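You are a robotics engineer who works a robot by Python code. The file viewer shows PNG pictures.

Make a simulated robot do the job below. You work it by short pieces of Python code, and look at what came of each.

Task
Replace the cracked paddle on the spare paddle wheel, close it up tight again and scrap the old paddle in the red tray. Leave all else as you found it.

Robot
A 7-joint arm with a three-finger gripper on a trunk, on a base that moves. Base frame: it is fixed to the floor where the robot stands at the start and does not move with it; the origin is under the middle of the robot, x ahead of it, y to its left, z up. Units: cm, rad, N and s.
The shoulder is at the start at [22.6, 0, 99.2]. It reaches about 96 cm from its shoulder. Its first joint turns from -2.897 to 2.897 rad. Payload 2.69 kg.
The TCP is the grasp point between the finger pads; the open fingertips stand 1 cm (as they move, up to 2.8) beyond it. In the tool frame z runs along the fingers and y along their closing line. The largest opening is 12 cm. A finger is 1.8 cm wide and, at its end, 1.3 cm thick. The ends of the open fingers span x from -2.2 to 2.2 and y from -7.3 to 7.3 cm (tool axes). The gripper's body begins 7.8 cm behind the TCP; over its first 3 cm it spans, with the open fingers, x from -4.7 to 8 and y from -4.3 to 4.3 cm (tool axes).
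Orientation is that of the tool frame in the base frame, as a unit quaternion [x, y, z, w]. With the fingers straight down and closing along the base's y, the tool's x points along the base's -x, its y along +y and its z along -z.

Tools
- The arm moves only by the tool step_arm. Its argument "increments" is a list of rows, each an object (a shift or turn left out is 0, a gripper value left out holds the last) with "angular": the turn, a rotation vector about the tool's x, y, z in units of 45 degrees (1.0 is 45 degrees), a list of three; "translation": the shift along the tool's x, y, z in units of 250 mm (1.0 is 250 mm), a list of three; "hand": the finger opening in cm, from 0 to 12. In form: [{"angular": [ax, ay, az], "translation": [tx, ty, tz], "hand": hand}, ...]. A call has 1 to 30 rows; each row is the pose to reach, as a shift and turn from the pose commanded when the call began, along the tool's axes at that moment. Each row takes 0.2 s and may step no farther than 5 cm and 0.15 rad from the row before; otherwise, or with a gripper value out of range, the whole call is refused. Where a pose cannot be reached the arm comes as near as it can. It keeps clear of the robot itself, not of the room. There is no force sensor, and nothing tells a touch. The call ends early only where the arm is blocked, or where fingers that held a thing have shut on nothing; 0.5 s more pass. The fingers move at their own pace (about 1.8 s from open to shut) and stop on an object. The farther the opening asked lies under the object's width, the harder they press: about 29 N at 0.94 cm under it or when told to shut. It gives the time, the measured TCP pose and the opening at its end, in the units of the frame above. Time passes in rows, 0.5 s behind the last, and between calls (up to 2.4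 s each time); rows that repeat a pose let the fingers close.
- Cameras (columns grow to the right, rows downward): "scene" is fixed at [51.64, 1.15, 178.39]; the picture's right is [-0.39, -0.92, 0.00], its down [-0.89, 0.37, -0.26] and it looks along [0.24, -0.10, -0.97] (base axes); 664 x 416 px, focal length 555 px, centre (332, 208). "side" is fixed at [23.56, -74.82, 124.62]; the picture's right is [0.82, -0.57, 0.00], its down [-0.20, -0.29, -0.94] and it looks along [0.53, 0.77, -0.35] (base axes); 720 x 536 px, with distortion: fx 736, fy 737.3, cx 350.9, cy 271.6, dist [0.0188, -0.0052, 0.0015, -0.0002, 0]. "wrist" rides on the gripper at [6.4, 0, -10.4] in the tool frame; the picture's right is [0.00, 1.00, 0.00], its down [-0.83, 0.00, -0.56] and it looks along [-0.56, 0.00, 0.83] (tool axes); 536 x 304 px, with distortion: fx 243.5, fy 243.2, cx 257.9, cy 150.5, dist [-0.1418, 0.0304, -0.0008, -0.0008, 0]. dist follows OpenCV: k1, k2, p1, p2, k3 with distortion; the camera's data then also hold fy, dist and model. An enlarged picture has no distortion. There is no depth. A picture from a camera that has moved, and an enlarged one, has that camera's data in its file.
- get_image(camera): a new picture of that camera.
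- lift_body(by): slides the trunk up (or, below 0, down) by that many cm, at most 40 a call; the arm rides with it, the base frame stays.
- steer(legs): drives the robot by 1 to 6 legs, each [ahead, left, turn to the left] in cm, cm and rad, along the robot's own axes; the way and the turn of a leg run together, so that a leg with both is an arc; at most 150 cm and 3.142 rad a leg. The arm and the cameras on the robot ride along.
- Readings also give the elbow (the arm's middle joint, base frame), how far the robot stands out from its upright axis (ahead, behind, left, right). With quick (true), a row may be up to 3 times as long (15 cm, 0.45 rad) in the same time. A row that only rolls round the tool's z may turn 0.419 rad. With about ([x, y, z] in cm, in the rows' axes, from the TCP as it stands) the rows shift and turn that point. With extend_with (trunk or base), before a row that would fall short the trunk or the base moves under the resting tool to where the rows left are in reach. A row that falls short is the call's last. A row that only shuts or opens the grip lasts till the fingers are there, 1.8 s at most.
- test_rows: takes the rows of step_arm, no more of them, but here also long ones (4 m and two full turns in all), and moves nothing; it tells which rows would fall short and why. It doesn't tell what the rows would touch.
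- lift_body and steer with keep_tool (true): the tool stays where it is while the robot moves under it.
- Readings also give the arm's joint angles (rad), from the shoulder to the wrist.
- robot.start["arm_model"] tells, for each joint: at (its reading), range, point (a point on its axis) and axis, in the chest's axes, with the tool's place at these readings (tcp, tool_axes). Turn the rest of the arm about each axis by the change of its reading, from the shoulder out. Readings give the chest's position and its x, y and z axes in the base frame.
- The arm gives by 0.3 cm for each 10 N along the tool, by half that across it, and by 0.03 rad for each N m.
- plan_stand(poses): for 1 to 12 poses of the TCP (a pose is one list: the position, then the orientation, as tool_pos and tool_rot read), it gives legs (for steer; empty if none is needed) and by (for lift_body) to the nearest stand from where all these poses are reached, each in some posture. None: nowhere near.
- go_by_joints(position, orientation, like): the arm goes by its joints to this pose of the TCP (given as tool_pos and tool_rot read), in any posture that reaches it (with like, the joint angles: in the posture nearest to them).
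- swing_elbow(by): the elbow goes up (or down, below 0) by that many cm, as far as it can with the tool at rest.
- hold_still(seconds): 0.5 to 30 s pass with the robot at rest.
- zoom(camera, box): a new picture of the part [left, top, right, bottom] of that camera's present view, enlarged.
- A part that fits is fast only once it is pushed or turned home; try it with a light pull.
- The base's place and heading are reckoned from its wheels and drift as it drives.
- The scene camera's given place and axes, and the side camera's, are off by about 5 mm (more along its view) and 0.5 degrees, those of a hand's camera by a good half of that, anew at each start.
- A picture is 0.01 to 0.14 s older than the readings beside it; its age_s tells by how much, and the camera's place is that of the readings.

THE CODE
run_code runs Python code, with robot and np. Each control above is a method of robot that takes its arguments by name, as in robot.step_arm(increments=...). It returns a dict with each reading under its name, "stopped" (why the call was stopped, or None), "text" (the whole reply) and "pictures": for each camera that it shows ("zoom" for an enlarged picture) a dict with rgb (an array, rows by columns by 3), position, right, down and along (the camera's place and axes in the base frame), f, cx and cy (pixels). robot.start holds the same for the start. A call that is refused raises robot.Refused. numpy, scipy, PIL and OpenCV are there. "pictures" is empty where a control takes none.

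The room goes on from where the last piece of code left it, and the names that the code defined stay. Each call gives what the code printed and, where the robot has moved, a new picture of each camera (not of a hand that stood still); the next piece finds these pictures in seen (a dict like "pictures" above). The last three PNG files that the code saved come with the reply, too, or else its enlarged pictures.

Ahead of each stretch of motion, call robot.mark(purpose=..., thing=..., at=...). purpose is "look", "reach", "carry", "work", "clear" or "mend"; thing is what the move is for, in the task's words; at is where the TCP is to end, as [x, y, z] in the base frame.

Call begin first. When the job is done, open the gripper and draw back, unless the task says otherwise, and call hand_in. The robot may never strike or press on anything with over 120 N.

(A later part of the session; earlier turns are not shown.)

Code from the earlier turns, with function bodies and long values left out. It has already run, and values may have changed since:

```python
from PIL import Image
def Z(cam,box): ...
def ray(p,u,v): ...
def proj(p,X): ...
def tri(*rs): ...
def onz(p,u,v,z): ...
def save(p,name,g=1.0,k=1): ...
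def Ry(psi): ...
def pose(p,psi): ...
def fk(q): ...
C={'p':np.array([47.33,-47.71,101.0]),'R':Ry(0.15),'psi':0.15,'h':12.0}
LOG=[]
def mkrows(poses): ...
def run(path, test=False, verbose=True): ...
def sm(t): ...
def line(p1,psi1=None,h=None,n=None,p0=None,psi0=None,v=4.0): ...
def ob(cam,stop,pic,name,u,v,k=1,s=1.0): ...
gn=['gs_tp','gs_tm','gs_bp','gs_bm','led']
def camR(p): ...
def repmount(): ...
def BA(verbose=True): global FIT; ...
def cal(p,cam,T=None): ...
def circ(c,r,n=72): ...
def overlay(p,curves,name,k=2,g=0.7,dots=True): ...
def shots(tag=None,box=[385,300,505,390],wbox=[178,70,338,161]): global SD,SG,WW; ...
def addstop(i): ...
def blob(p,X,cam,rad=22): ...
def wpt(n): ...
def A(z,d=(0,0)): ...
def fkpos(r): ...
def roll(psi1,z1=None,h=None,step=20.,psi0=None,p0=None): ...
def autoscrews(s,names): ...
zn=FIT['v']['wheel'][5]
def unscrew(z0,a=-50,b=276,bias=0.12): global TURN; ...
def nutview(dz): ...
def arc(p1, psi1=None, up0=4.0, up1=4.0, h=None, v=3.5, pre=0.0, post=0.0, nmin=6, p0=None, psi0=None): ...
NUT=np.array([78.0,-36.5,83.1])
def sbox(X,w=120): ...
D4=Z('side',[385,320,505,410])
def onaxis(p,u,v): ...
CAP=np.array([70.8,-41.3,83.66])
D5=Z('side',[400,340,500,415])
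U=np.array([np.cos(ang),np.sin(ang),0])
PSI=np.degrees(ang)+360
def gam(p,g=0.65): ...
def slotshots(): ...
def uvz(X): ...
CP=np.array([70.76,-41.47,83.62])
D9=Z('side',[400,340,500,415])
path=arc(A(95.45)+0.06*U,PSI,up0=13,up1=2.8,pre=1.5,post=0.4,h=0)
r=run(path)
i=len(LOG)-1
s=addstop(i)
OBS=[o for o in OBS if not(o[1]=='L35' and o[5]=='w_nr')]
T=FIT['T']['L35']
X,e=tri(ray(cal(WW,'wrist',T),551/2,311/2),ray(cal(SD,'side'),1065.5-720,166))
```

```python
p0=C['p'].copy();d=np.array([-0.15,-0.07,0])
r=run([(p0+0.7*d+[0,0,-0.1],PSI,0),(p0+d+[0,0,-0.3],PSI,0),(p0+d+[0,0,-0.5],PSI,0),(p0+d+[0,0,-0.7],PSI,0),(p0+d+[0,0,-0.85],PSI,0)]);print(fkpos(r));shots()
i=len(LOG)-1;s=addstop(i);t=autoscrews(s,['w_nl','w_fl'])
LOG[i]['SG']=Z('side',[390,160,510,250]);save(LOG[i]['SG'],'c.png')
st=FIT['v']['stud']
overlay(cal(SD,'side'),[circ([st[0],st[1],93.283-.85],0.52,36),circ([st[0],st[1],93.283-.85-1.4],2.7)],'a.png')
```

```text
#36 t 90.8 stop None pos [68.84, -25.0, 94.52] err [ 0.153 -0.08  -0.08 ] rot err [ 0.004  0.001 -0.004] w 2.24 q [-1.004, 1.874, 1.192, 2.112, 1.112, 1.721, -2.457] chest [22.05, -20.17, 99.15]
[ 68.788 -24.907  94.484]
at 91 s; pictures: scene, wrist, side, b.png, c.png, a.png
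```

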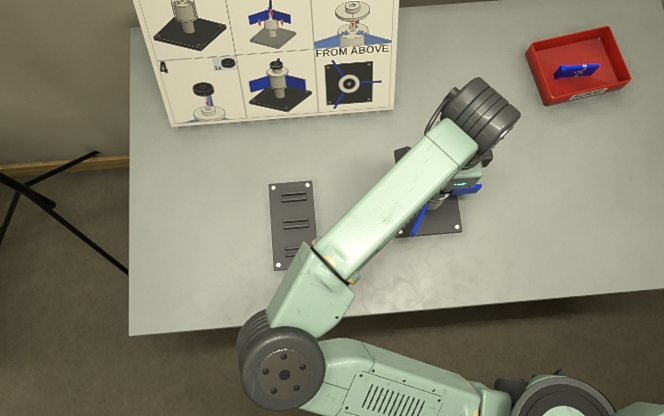

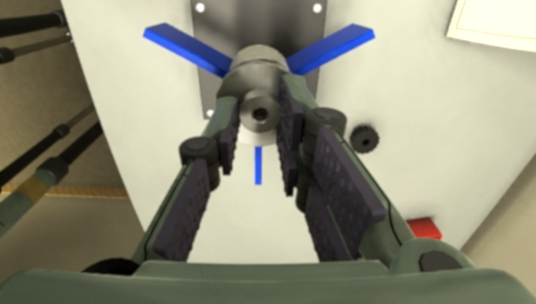

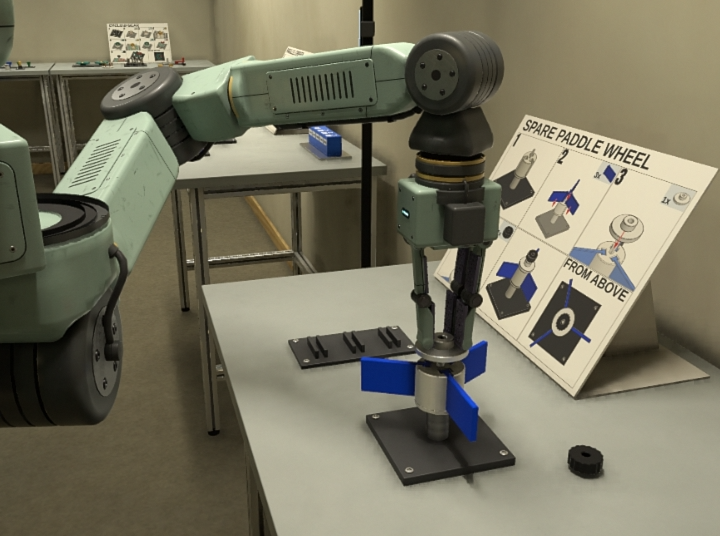

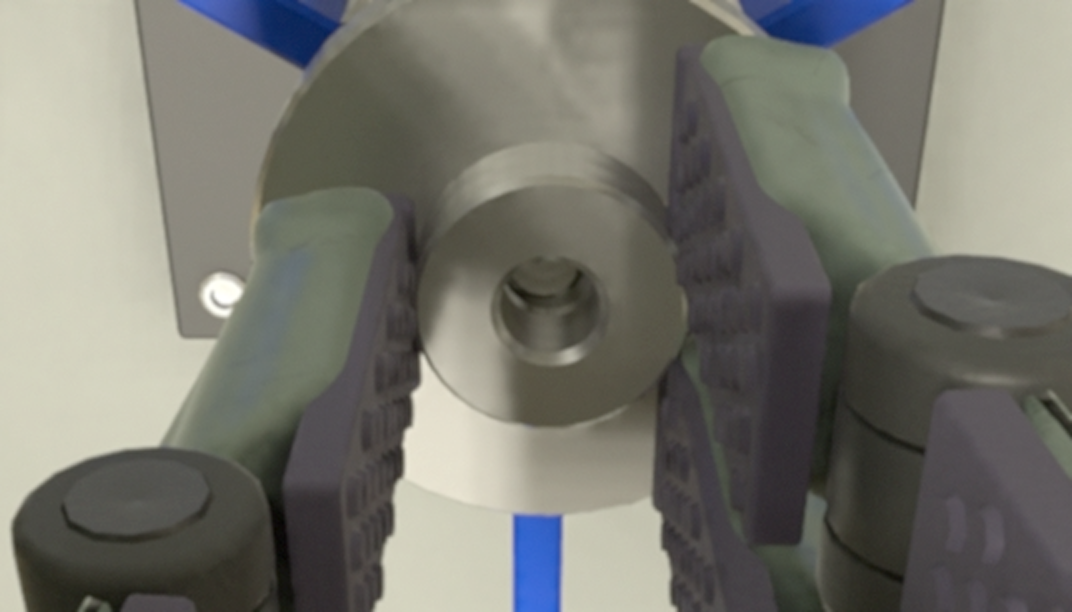

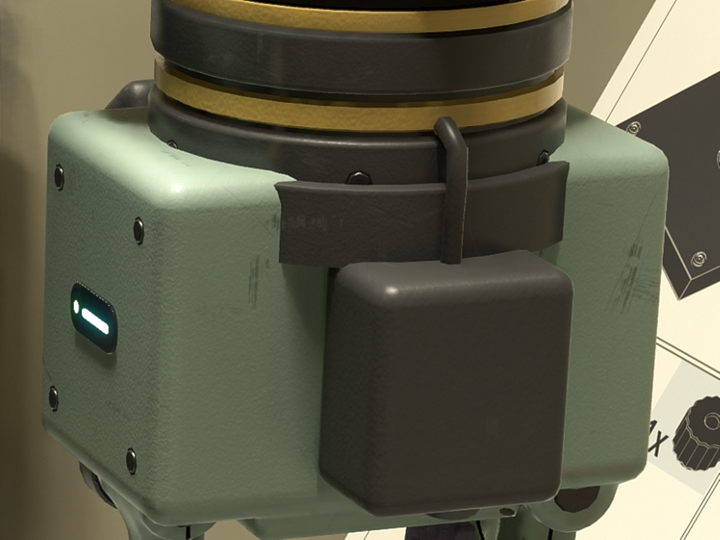

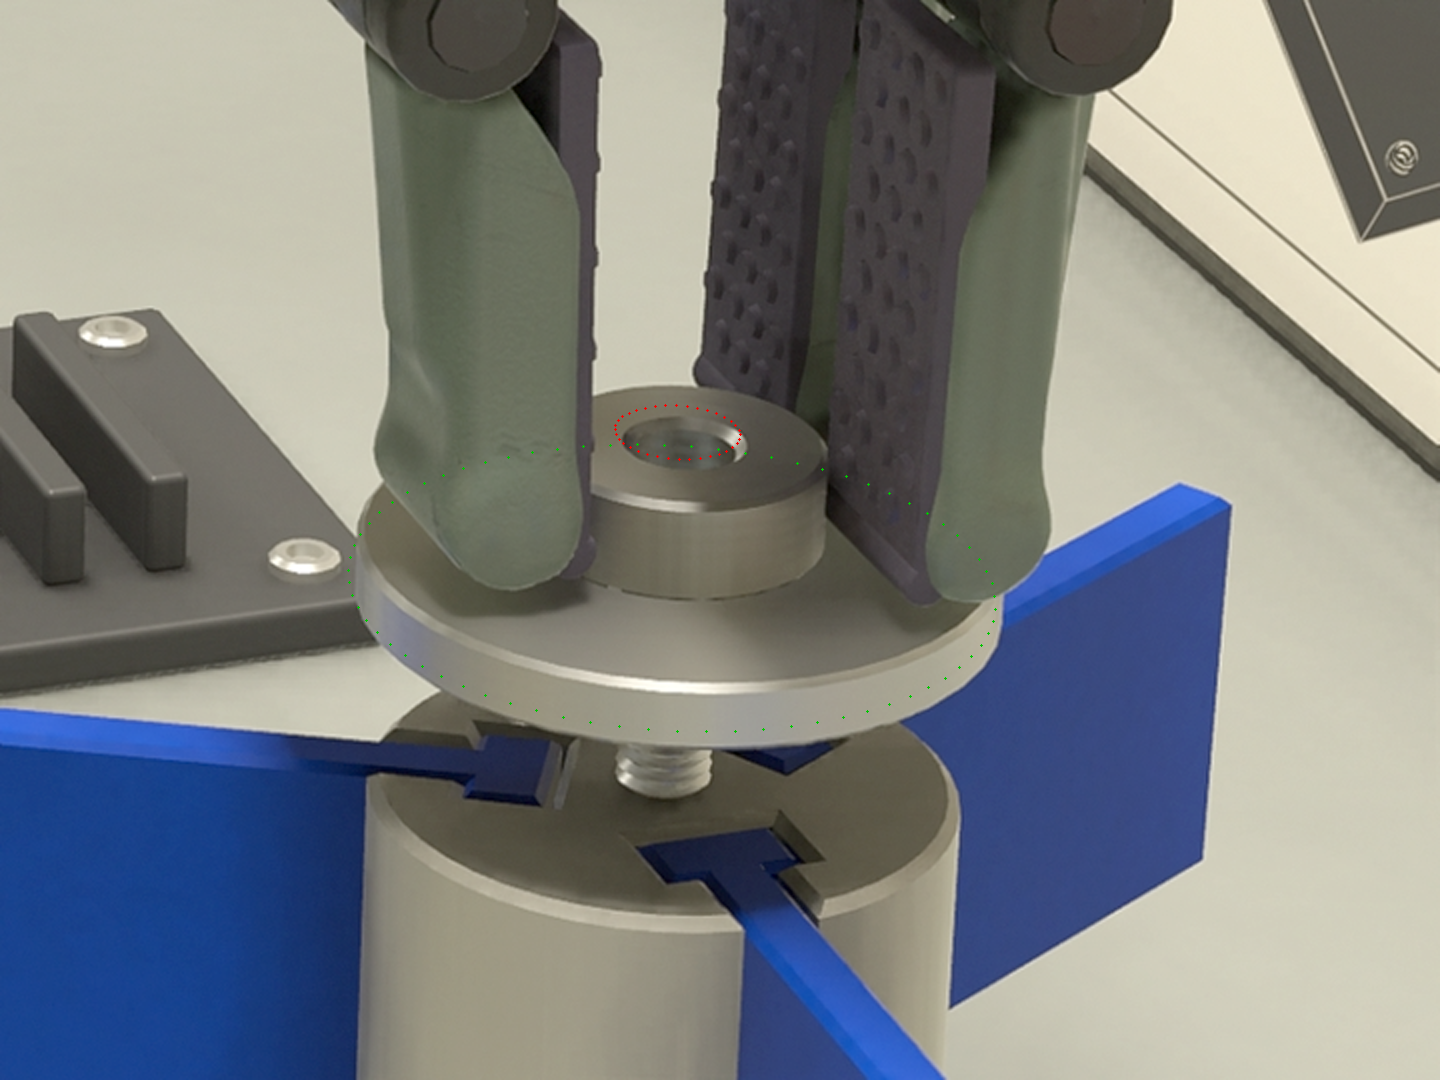

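```python
p1=C['p']+np.array([-0.03,0.035,0]);p1[2]=92.7
r=run(line(p1,h=0,n=5));print(fkpos(r))
LOG[-1]['SD']=Z('side',[385,300,505,390]);Image.fromarray(np.hstack([gam(LOG[j]['SD']) for j in (16,-1)])).save('c.png')
assert r['tool_pos'][2]<93.08
robot.mark(purpose='clear',thing='cap',at=list(C['p']))
run([(C['p'].copy(),PSI,3.8)])
NP=np.array([78.05,-36.6,83.1])
robot.mark(purpose='reach',thing='knurled nut on the table',at=list(NP))
path=arc(NP,268,up0=3.5,up1=12,pre=1.8,post=1.8,h=4.8)
for p in path: print(p[0],round(p[1],1))
r=run(path);print(fkpos(r));shots(box=sbox(NUT-[0,0,2]))
D10=Z('side',[385,320,505,410]);Image.fromarray(np.hstack([gam(D4,.8),gam(D10,.8)])).save('c.png')
```

```text
#37 t 92.0 stop None pos [68.75, -24.87, 92.91] err [0.093 0.015 0.21 ] rot err [ 0.002  0.001 -0.004] w 2.24 q [-1.011, 1.855, 1.223, 2.138, 1.141, 1.696, -2.463] chest [22.03, -20.17, 99.17]
[ 68.737 -24.795  92.841]
#38 t 92.8 stop None pos [68.63, -24.86, 92.6] err [-0.027  0.025 -0.1  ] rot err [ 0.002  0.001 -0.004] w 3.76 q [-1.011, 1.854, 1.227, 2.142, 1.145, 1.693, -2.463] chest [22.05, -20.17, 99.15]
[ 68.657 -24.885  92.945] 252.3
[ 68.657 -24.885  93.68 ] 252.3
[ 68.896 -25.183  95.369] 252.7
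[ 70.82  -27.583  96.241] 255.9
[ 72.837 -30.098  95.776] 259.3
[ 74.713 -32.438  94.5  ] 262.4
[ 76.304 -34.423  92.467] 265.1
[ 77.432 -35.829  89.758] 267.0
[ 77.982 -36.515  86.622] 267.9
[ 78.05  -36.6    84.456] 268.0
[ 78.05  -36.6    83.639] 268.0
[ 78.05  -36.6    83.231] 268.0
[ 78.05 -36.6   83.1 ] 268.0
#39 t 95.9 stop None pos [78.02, -36.75, 83.21] err [-0.03 -0.15  0.11] rot err [ 0.001 -0.001 -0.002] w 4.76 q [-0.581, 1.834, 1.576, 1.831, 1.318, 1.499, -2.772] chest [22.15, -20.16, 99.2]
[ 78.129 -36.725  83.29 ]
at 96 s; pictures: scene, wrist, side, a.png, b.png, c.png
```

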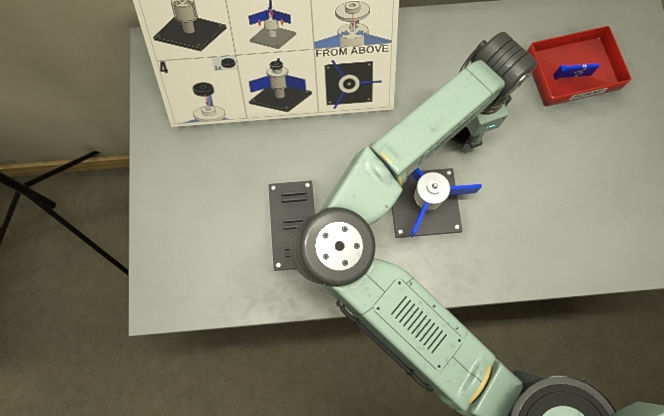

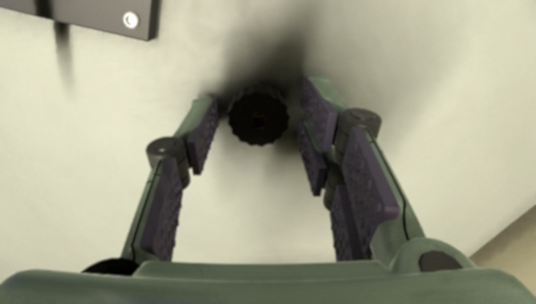

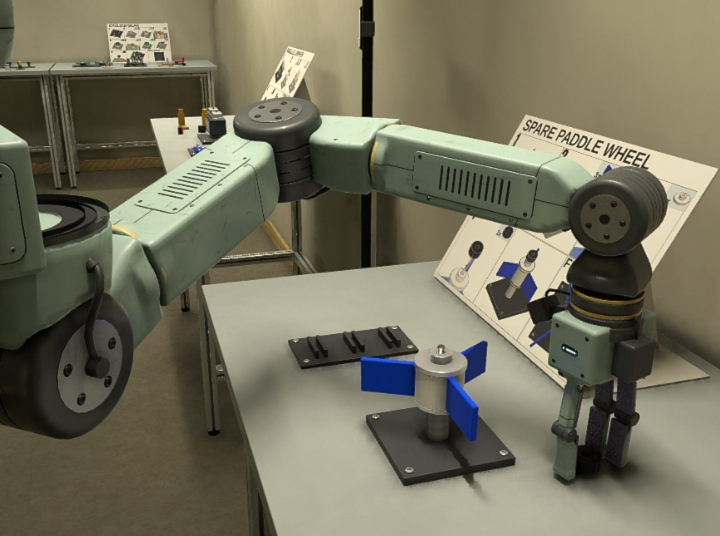

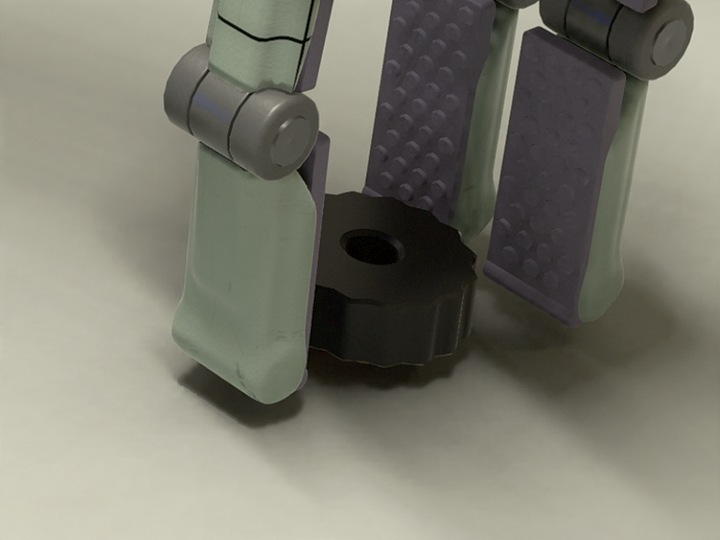

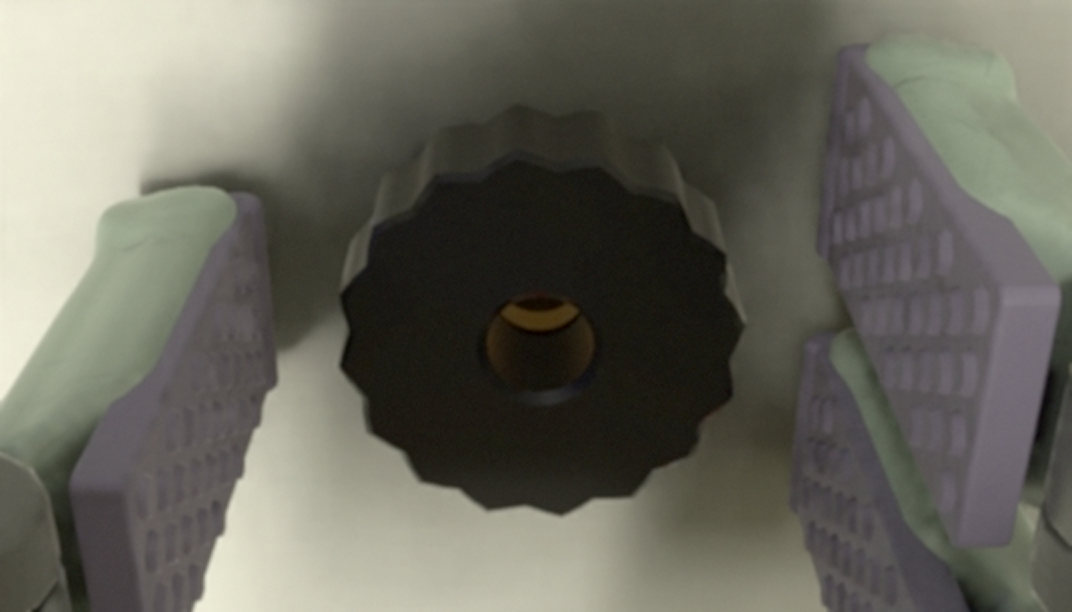

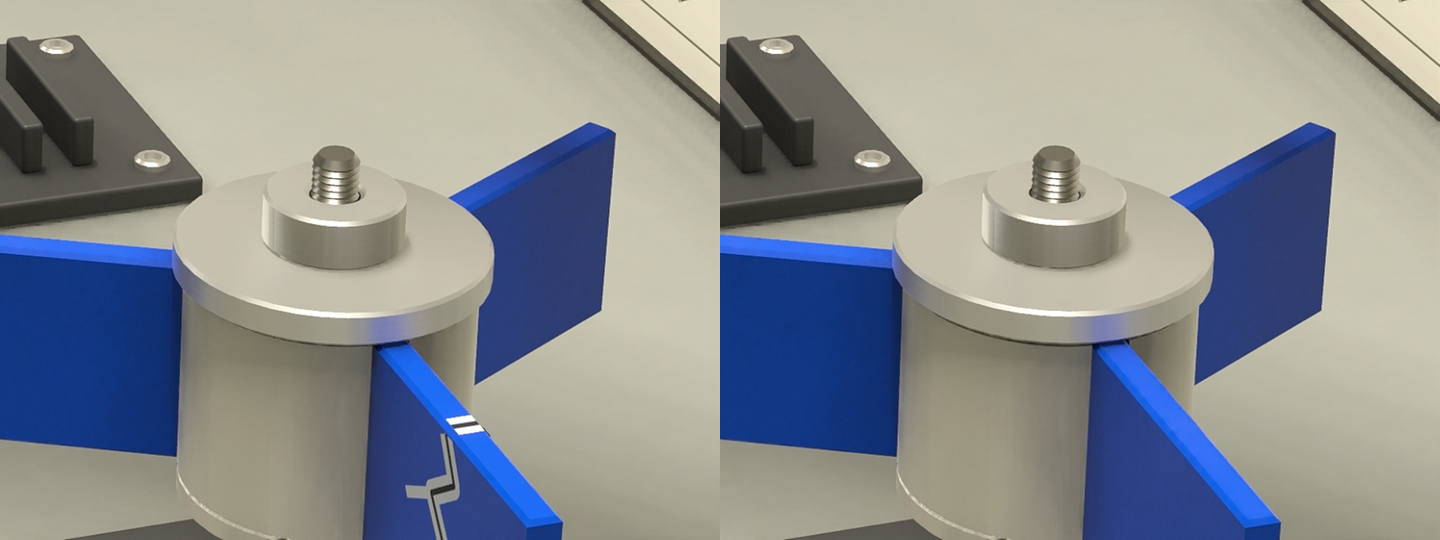

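```python
NP2=C['p']+np.array([-0.02,0.12,-0.08])
r=run([(NP2,272,4.8),(NP2,272,0)]);assert 3.1<r['gripper_width']<3.5
AX=FIT['v']['stud'][:2].copy();ax,ay=AX
robot.mark(purpose='carry',thing='knurled nut back onto the stud',at=list(A(94.3)))
path=arc(A(94.95,(-0.1,-0.02)),274,up0=12,up1=3,pre=1.5,post=0.5,h=0)
for p in path: print(p[0],round(p[1],1))
r=run(path);print(fkpos(r));shots()
i=len(LOG)-1;s=addstop(i);t=autoscrews(s,['w_nr','w_fl'])
LOG[i]['SG']=Z('side',[390,170,510,260]);save(LOG[i]['SG'],'c.png')
overlay(cal(SD,'side'),[circ([ax,ay,93.55],0.52,36)],'a.png',g=0.55);
```

```text
#40 t 96.9 stop None pos [78.05, -36.54, 83.09] err [ 0.02 -0.06  0.07] rot err [0.003 0.    0.005] w 3.32 q [-0.585, 1.841, 1.583, 1.834, 1.314, 1.492, -2.845] chest [22.15, -20.16, 99.2]
[ 78.03  -36.48   83.266] 272.0
[ 78.03  -36.48   84.005] 272.0
[ 77.973 -36.408  86.112] 272.0
[ 77.462 -35.765  89.279] 272.1
[ 76.405 -34.433  92.073] 272.4
[ 74.9   -32.537  94.276] 272.7
[ 73.102 -30.27   95.81 ] 273.1
[ 71.13  -27.786  96.626] 273.5
[ 69.508 -25.742  96.536] 273.8
[ 68.78  -24.825  95.533] 274.0
[ 68.778 -24.822  95.081] 274.0
[ 68.778 -24.822  94.95 ] 274.0
#41 t 99.7 stop None pos [68.81, -24.75, 95.0] err [0.032 0.072 0.05 ] rot err [ 0.002 -0.004 -0.   ] w 3.32 q [-1.03, 1.936, 1.211, 2.107, 1.077, 1.672, -2.806] chest [21.98, -20.14, 99.18]
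[ 68.774 -24.762  94.926]
at 100 s; pictures: scene, wrist, side, b.png, c.png, a.png
```

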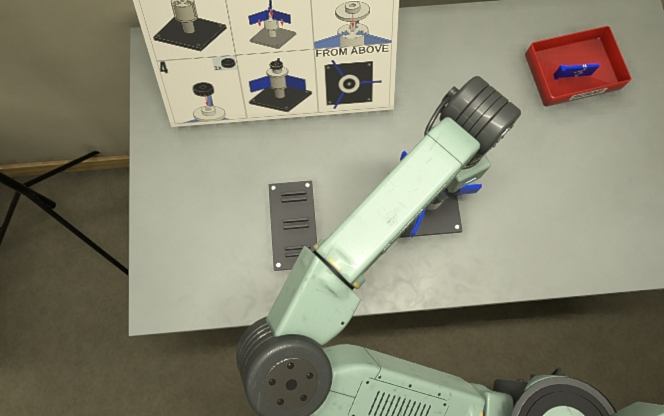

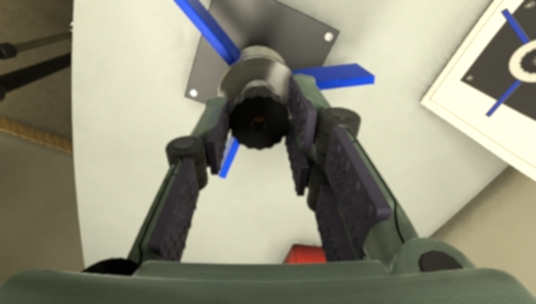

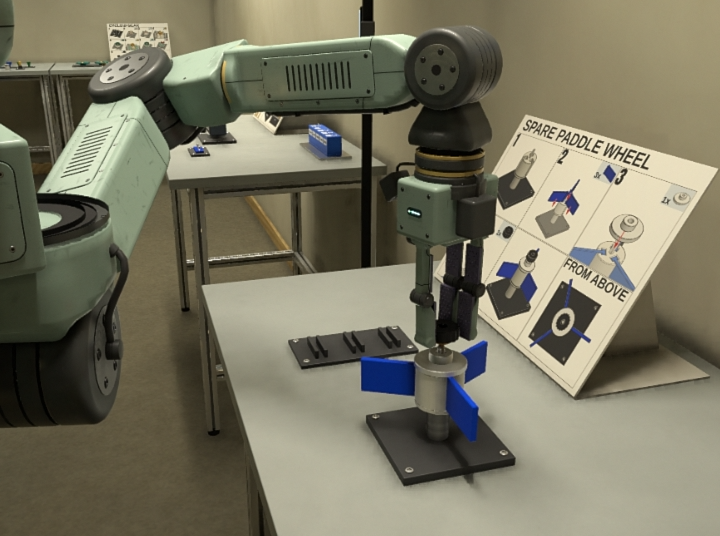

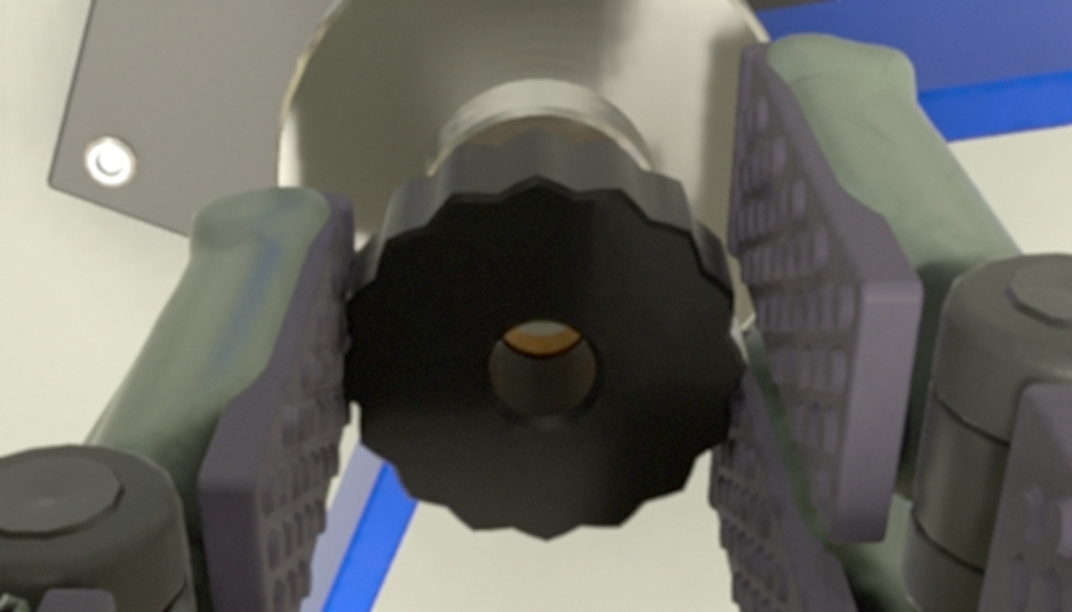

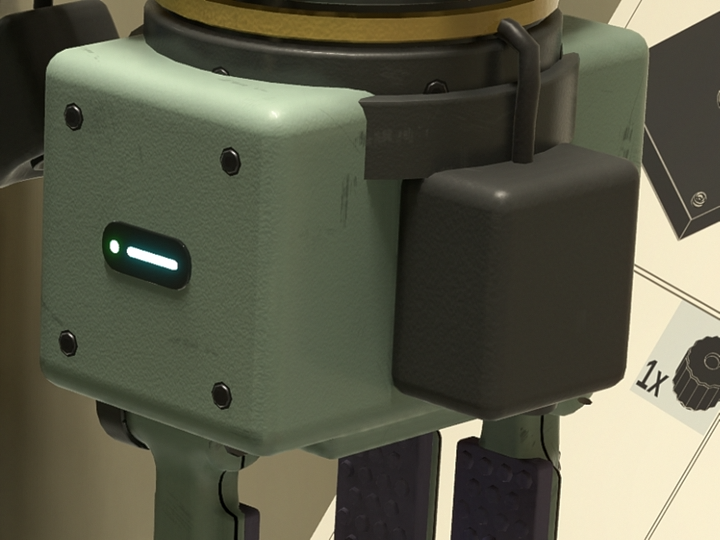

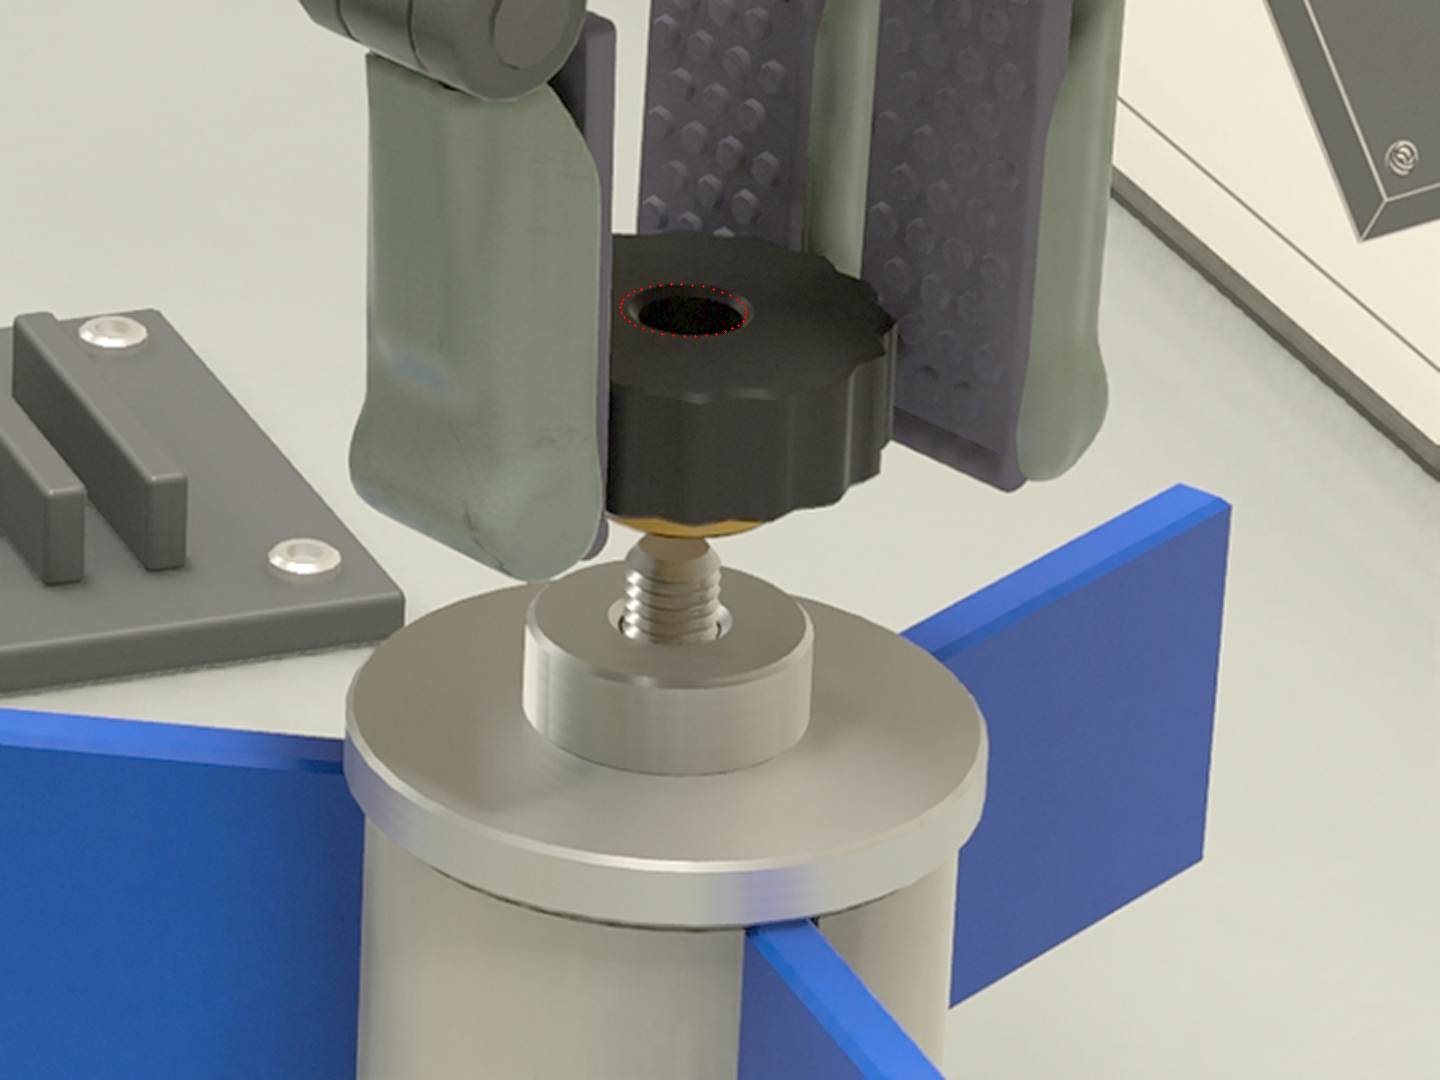

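```python
for n,(u,v) in zip(gn,[(74,116.5),(231,161),(68,342),(222,395),(114.5,246.5)]): ob('side','L41',LOG[41]['SG'],n,u,v)
for n,(u,v) in zip(gn,[(60,178),(139,230),(54,398),(132,461),(76,306.5)]): ob('side','L36',LOG[36]['SG'],n,u,v)
BA(False);T=FIT['T']['L41']
X,e=tri(ray(cal(WW,'wrist',T),543/2,373/2),ray(cal(SD,'side'),689.5/2,310.5/2))
print(T[0],X,e,FIT['v']['stud'],FIT['v']['wheel'],'in tool',T[1].T@(X-T[0]),T[1][:,2],C['p'])
```

```text
[ 68.891 -24.744  94.957] [ 68.913 -24.84   93.552] [np.float64(0.0010392732068219604), np.float64(0.0010392732068119613)] [ 68.875 -24.808  91.404] [ 68.877 -24.794  81.158 -17.808   5.11   92.331] in tool [-0.1    0.011  1.405] [ 0.003  0.002 -1.   ] [ 68.778 -24.822  94.95 ]
at 100 s; pictures: none, as the robot has not moved
```

```python
p1=C['p']+np.array([-0.035,0.04,0]);p1[2]=94.12
r=run(line(p1,h=0,n=4));print(fkpos(r))
SDa=Z('side',[385,300,505,390])
robot.mark(purpose='work',thing='knurled nut: screw it down',at=list(A(94.1)))
tx=lambda s:Ry(s).apply([1,0,0])
c0=C['p']-0.1*tx(C['psi'])
path=[(p+0.1*tx(s),s,h) for p,s,h in roll(-54,94.0,0,step=18,p0=c0)]
r=run(path);print(fkpos(r));shots()
def nv(p,dz): return overlay(cal(p,'side'),[circ([ax,ay,zn+dz],0.52,36),circ([ax,ay,zn+dz-1.2],1.7,72)],None,k=3,g=0.5)[350:1100,640:1400]
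Image.fromarray(np.hstack([nv(SDa,0.55),nv(SD,0.45)])).save('a.png')
```

```text
#42 t 100.7 stop None pos [68.86, -24.74, 94.32] err [0.117 0.042 0.2  ] rot err [ 0.002 -0.004  0.001] w 3.32 q [-1.033, 1.929, 1.225, 2.119, 1.089, 1.662, -2.81] chest [21.99, -20.14, 99.2]
[ 68.748 -24.648  94.205]
#43 t 105.2 stop None pos [68.83, -24.79, 94.16] err [0.139 0.011 0.16 ] rot err [0.    0.    0.007] w 3.32 q [-0.965, 1.761, 1.145, 2.121, 1.175, 1.817, 2.834] chest [22.0, -20.13, 99.2]
[ 68.725 -24.736  94.077]
at 105 s; pictures: scene, wrist, side, b.png, a.png
```

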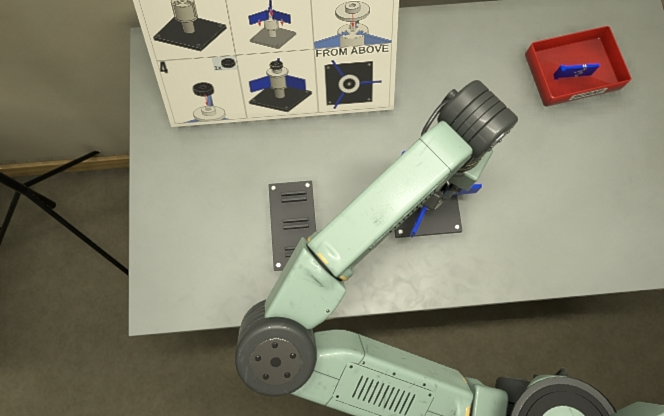

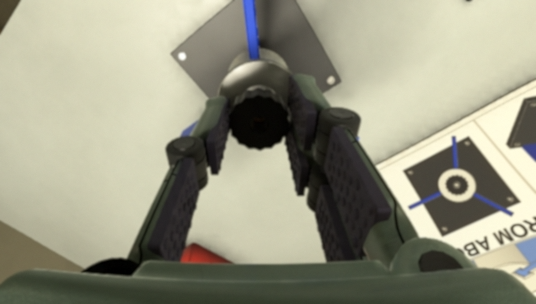

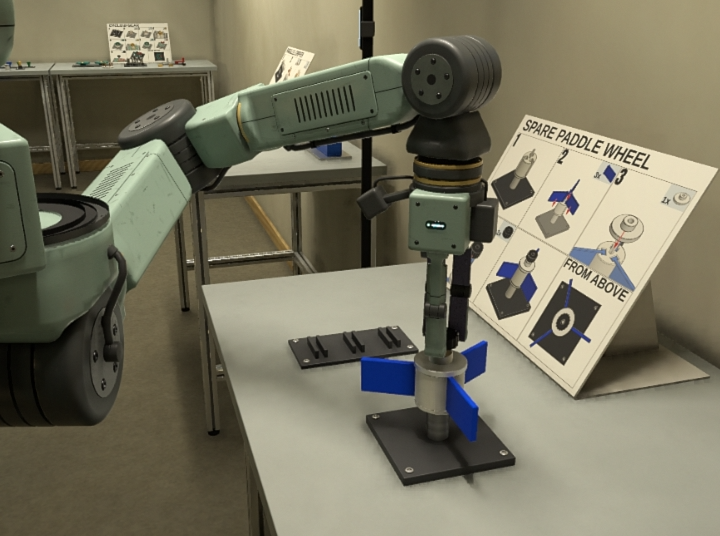

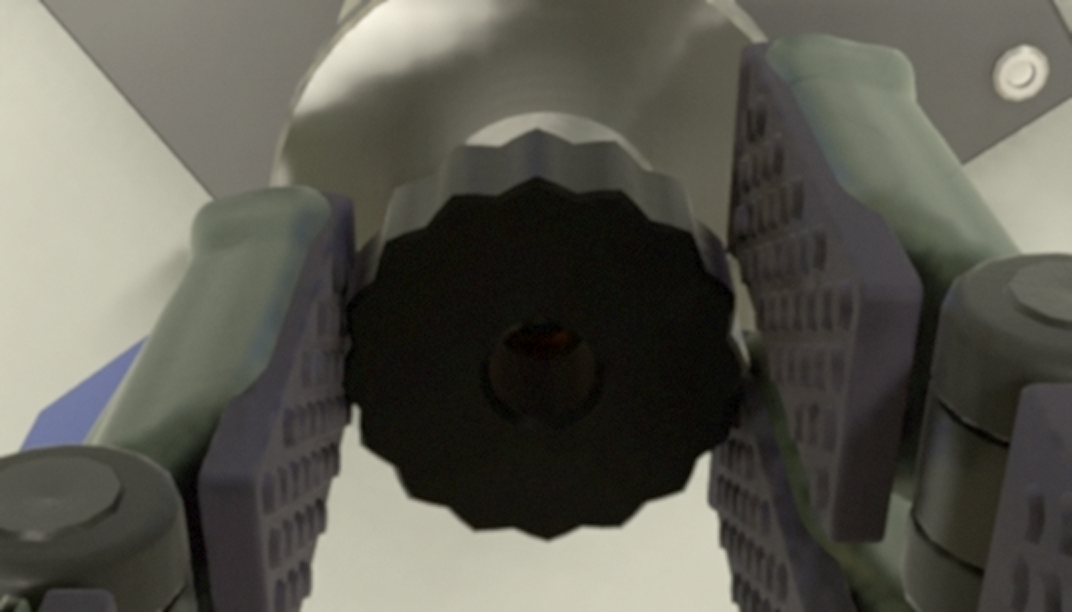

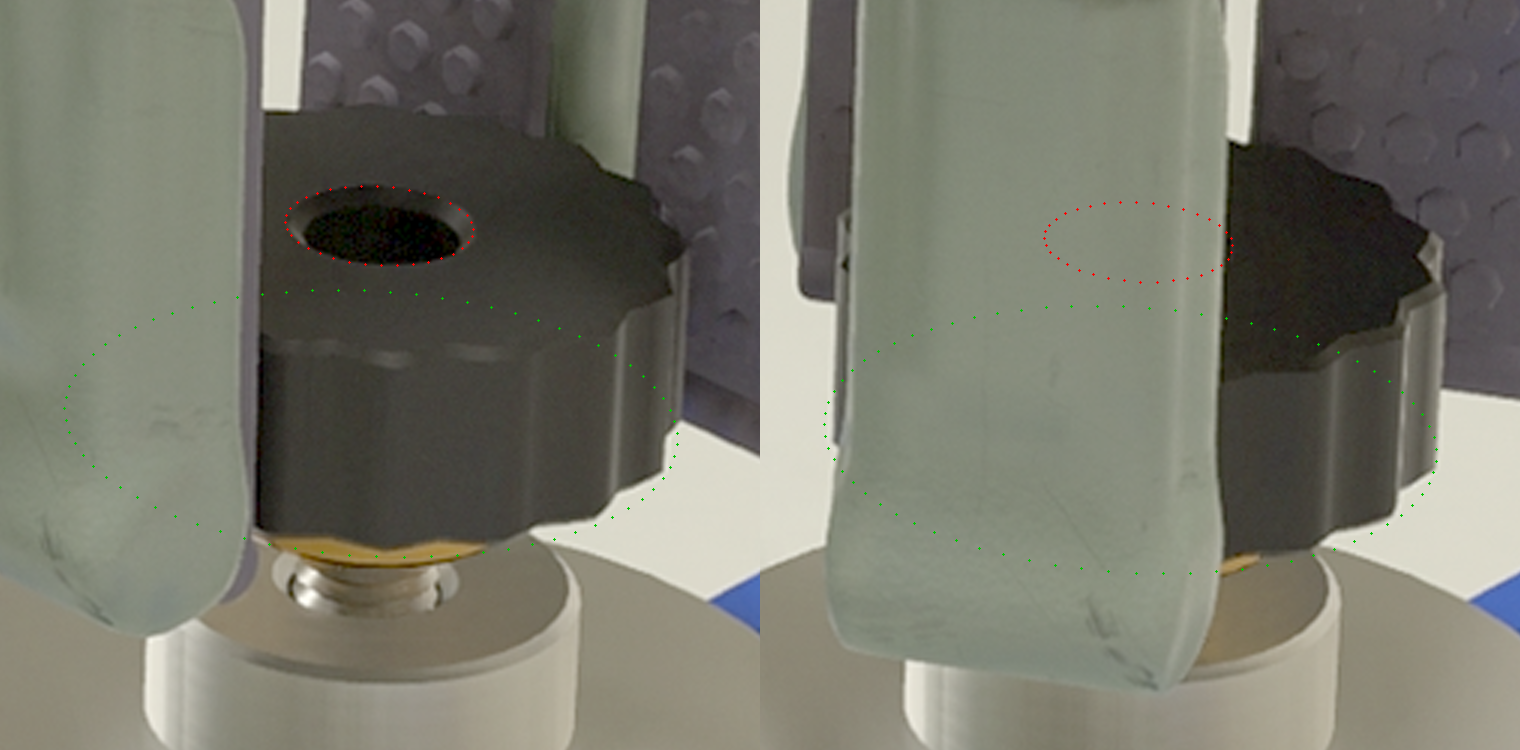

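```python
CC=np.array([68.76,-24.85])
def B(z): return np.array([CC[0],CC[1],z])
def rewind(z0,b=278):
    r=run([(C['p'].copy(),C['psi'],4.5)]+roll(b,z0,4.5,step=23,p0=B(z0))+[(B(z0),b,0)])
    L=LOG[-1];L['SD']=Z('side',[385,300,505,390]);L['WW']=Z('wrist',[178,70,338,161]);return r
def screw(z0,a=-54,b=278):
    robot.mark(purpose='work',thing='knurled nut: screw it down',at=list(A(z0-0.1)))
    rewind(z0,b)
    r=run(roll(a,z0-0.125*(b-a)/360-0.03,0,step=21));shots();return r
r=screw(94.15)
Image.fromarray(np.hstack([nv(LOG[-2]['SD'],0.45),nv(SD,0.335)])).save('a.png')
Image.fromarray(np.hstack([gam(LOG[j]['WW']) for j in (-2,-1)])).save('b.png')
```

```text
#44 t 109.9 stop None pos [68.84, -24.72, 94.04] err [ 0.08  0.13 -0.11] rot err [ 0.004 -0.001  0.003] w 3.32 q [-1.058, 2.004, 1.264, 2.121, 1.047, 1.588, -2.845] chest [21.99, -20.14, 99.2]
#45 t 113.7 stop None pos [68.79, -24.86, 94.03] err [ 0.03  -0.01   0.025] rot err [ 0.005  0.002 -0.004] w 3.32 q [-0.96, 1.763, 1.15, 2.119, 1.176, 1.82, 2.84] chest [22.0, -20.12, 99.19]
at 114 s; pictures: scene, wrist, side, a.png, b.png
```

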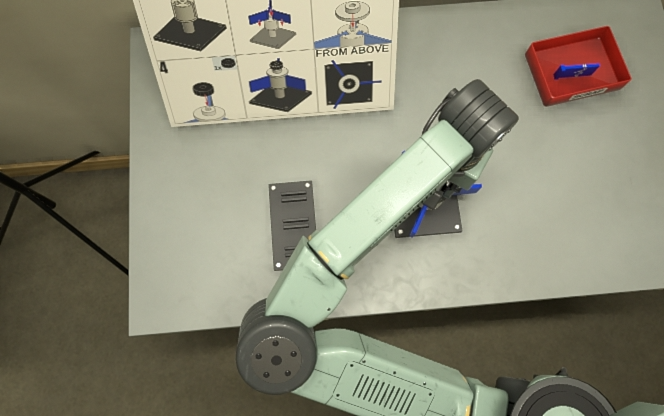

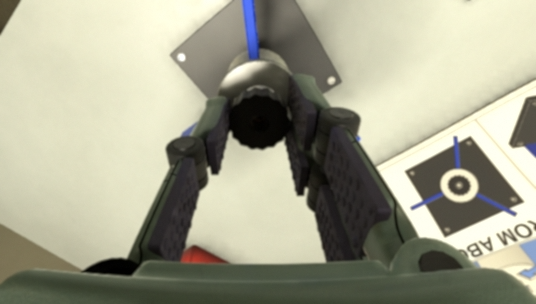

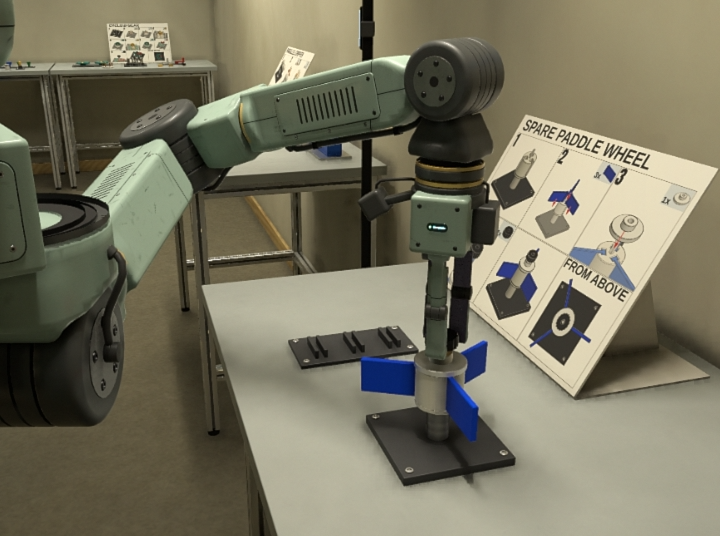

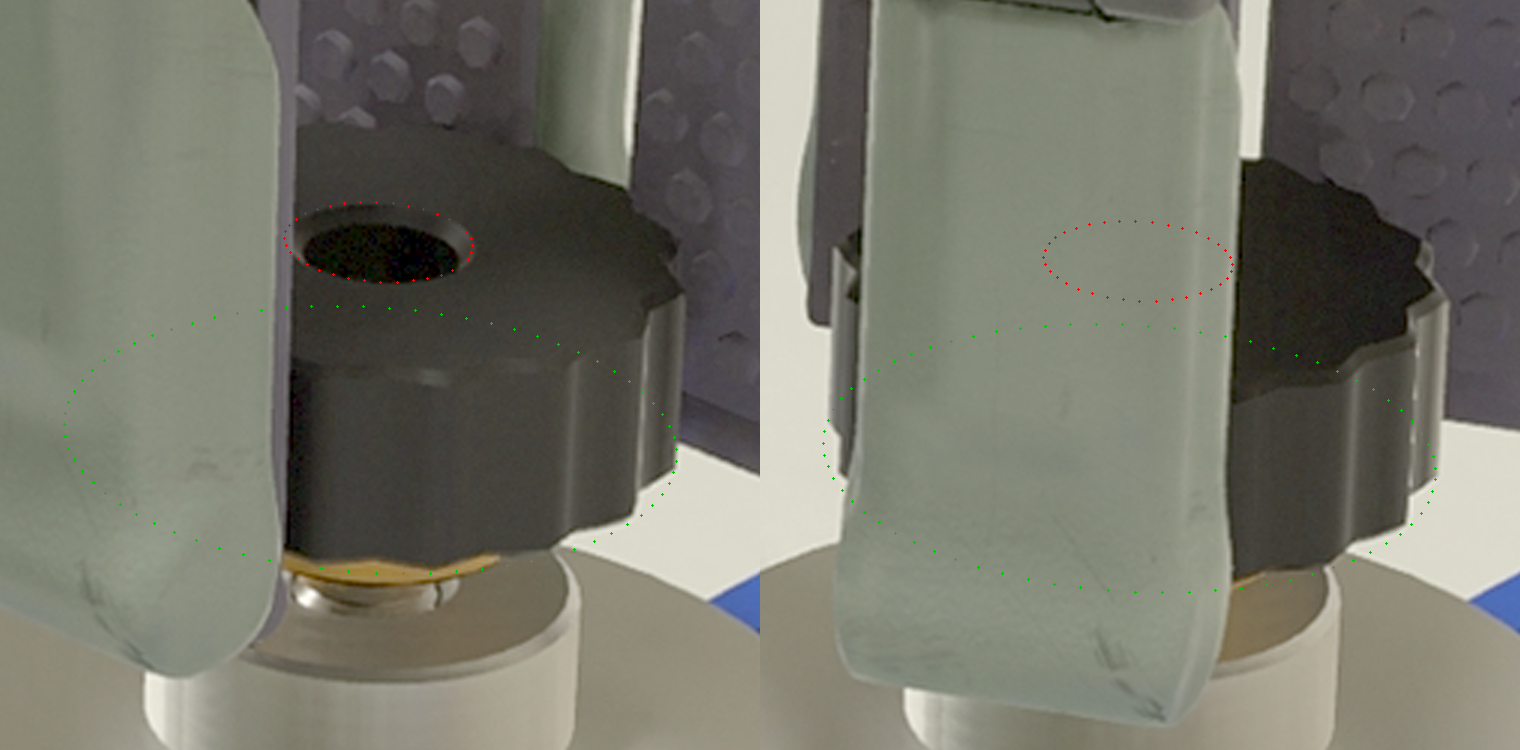

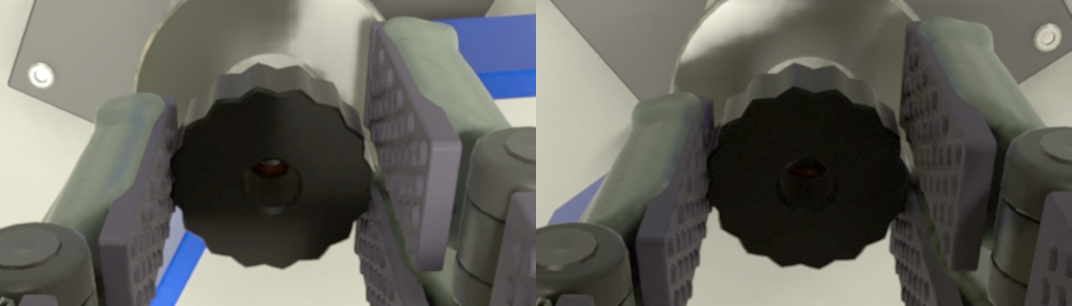

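```python
r=screw(94.05)
a1=nv(LOG[-2]['SD'],0.33);w1=np.hstack([gam(LOG[j]['WW']) for j in (-2,-1)])
assert r['stopped'] is None and abs(LOG[-1]['er'][2])<0.015
r=screw(93.93)
Image.fromarray(np.hstack([a1,nv(LOG[-2]['SD'],0.215)])).save('a.png')
Image.fromarray(np.vstack([w1,np.hstack([gam(LOG[j]['WW']) for j in (-2,-1)])])).save('b.png')
Image.fromarray(np.hstack([nv(LOG[1]['SD'],0),nv(SD,0.1)])).save('c.png')
```

```text
#46 t 118.6 stop None pos [68.8, -24.95, 94.06] err [ 0.04 -0.1   0.01] rot err [-0.    -0.     0.005] w 3.27 q [-1.054, 2.0, 1.262, 2.115, 1.047, 1.593, -2.847] chest [21.99, -20.15, 99.16]
#47 t 122.4 stop None pos [68.93, -24.82, 94.05] err [0.17  0.03  0.145] rot err [-0.004  0.    -0.004] w 3.27 q [-0.962, 1.758, 1.147, 2.119, 1.178, 1.817, 2.843] chest [22.0, -20.16, 99.19]
#48 t 127.6 stop None pos [68.78, -24.74, 93.76] err [ 0.02  0.11 -0.17] rot err [-0. -0.  0.] w 3.27 q [-1.056, 1.991, 1.262, 2.121, 1.054, 1.595, -2.848] chest [21.99, -20.14, 99.18]
#49 t 131.4 stop None pos [68.8, -24.81, 93.8] err [0.04  0.04  0.015] rot err [ 0.003  0.001 -0.   ] w 3.27 q [-0.958, 1.751, 1.148, 2.122, 1.187, 1.826, 2.836] chest [21.98, -20.14, 99.17]
at 131 s; pictures: scene, wrist, side, a.png, b.png, c.png
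```

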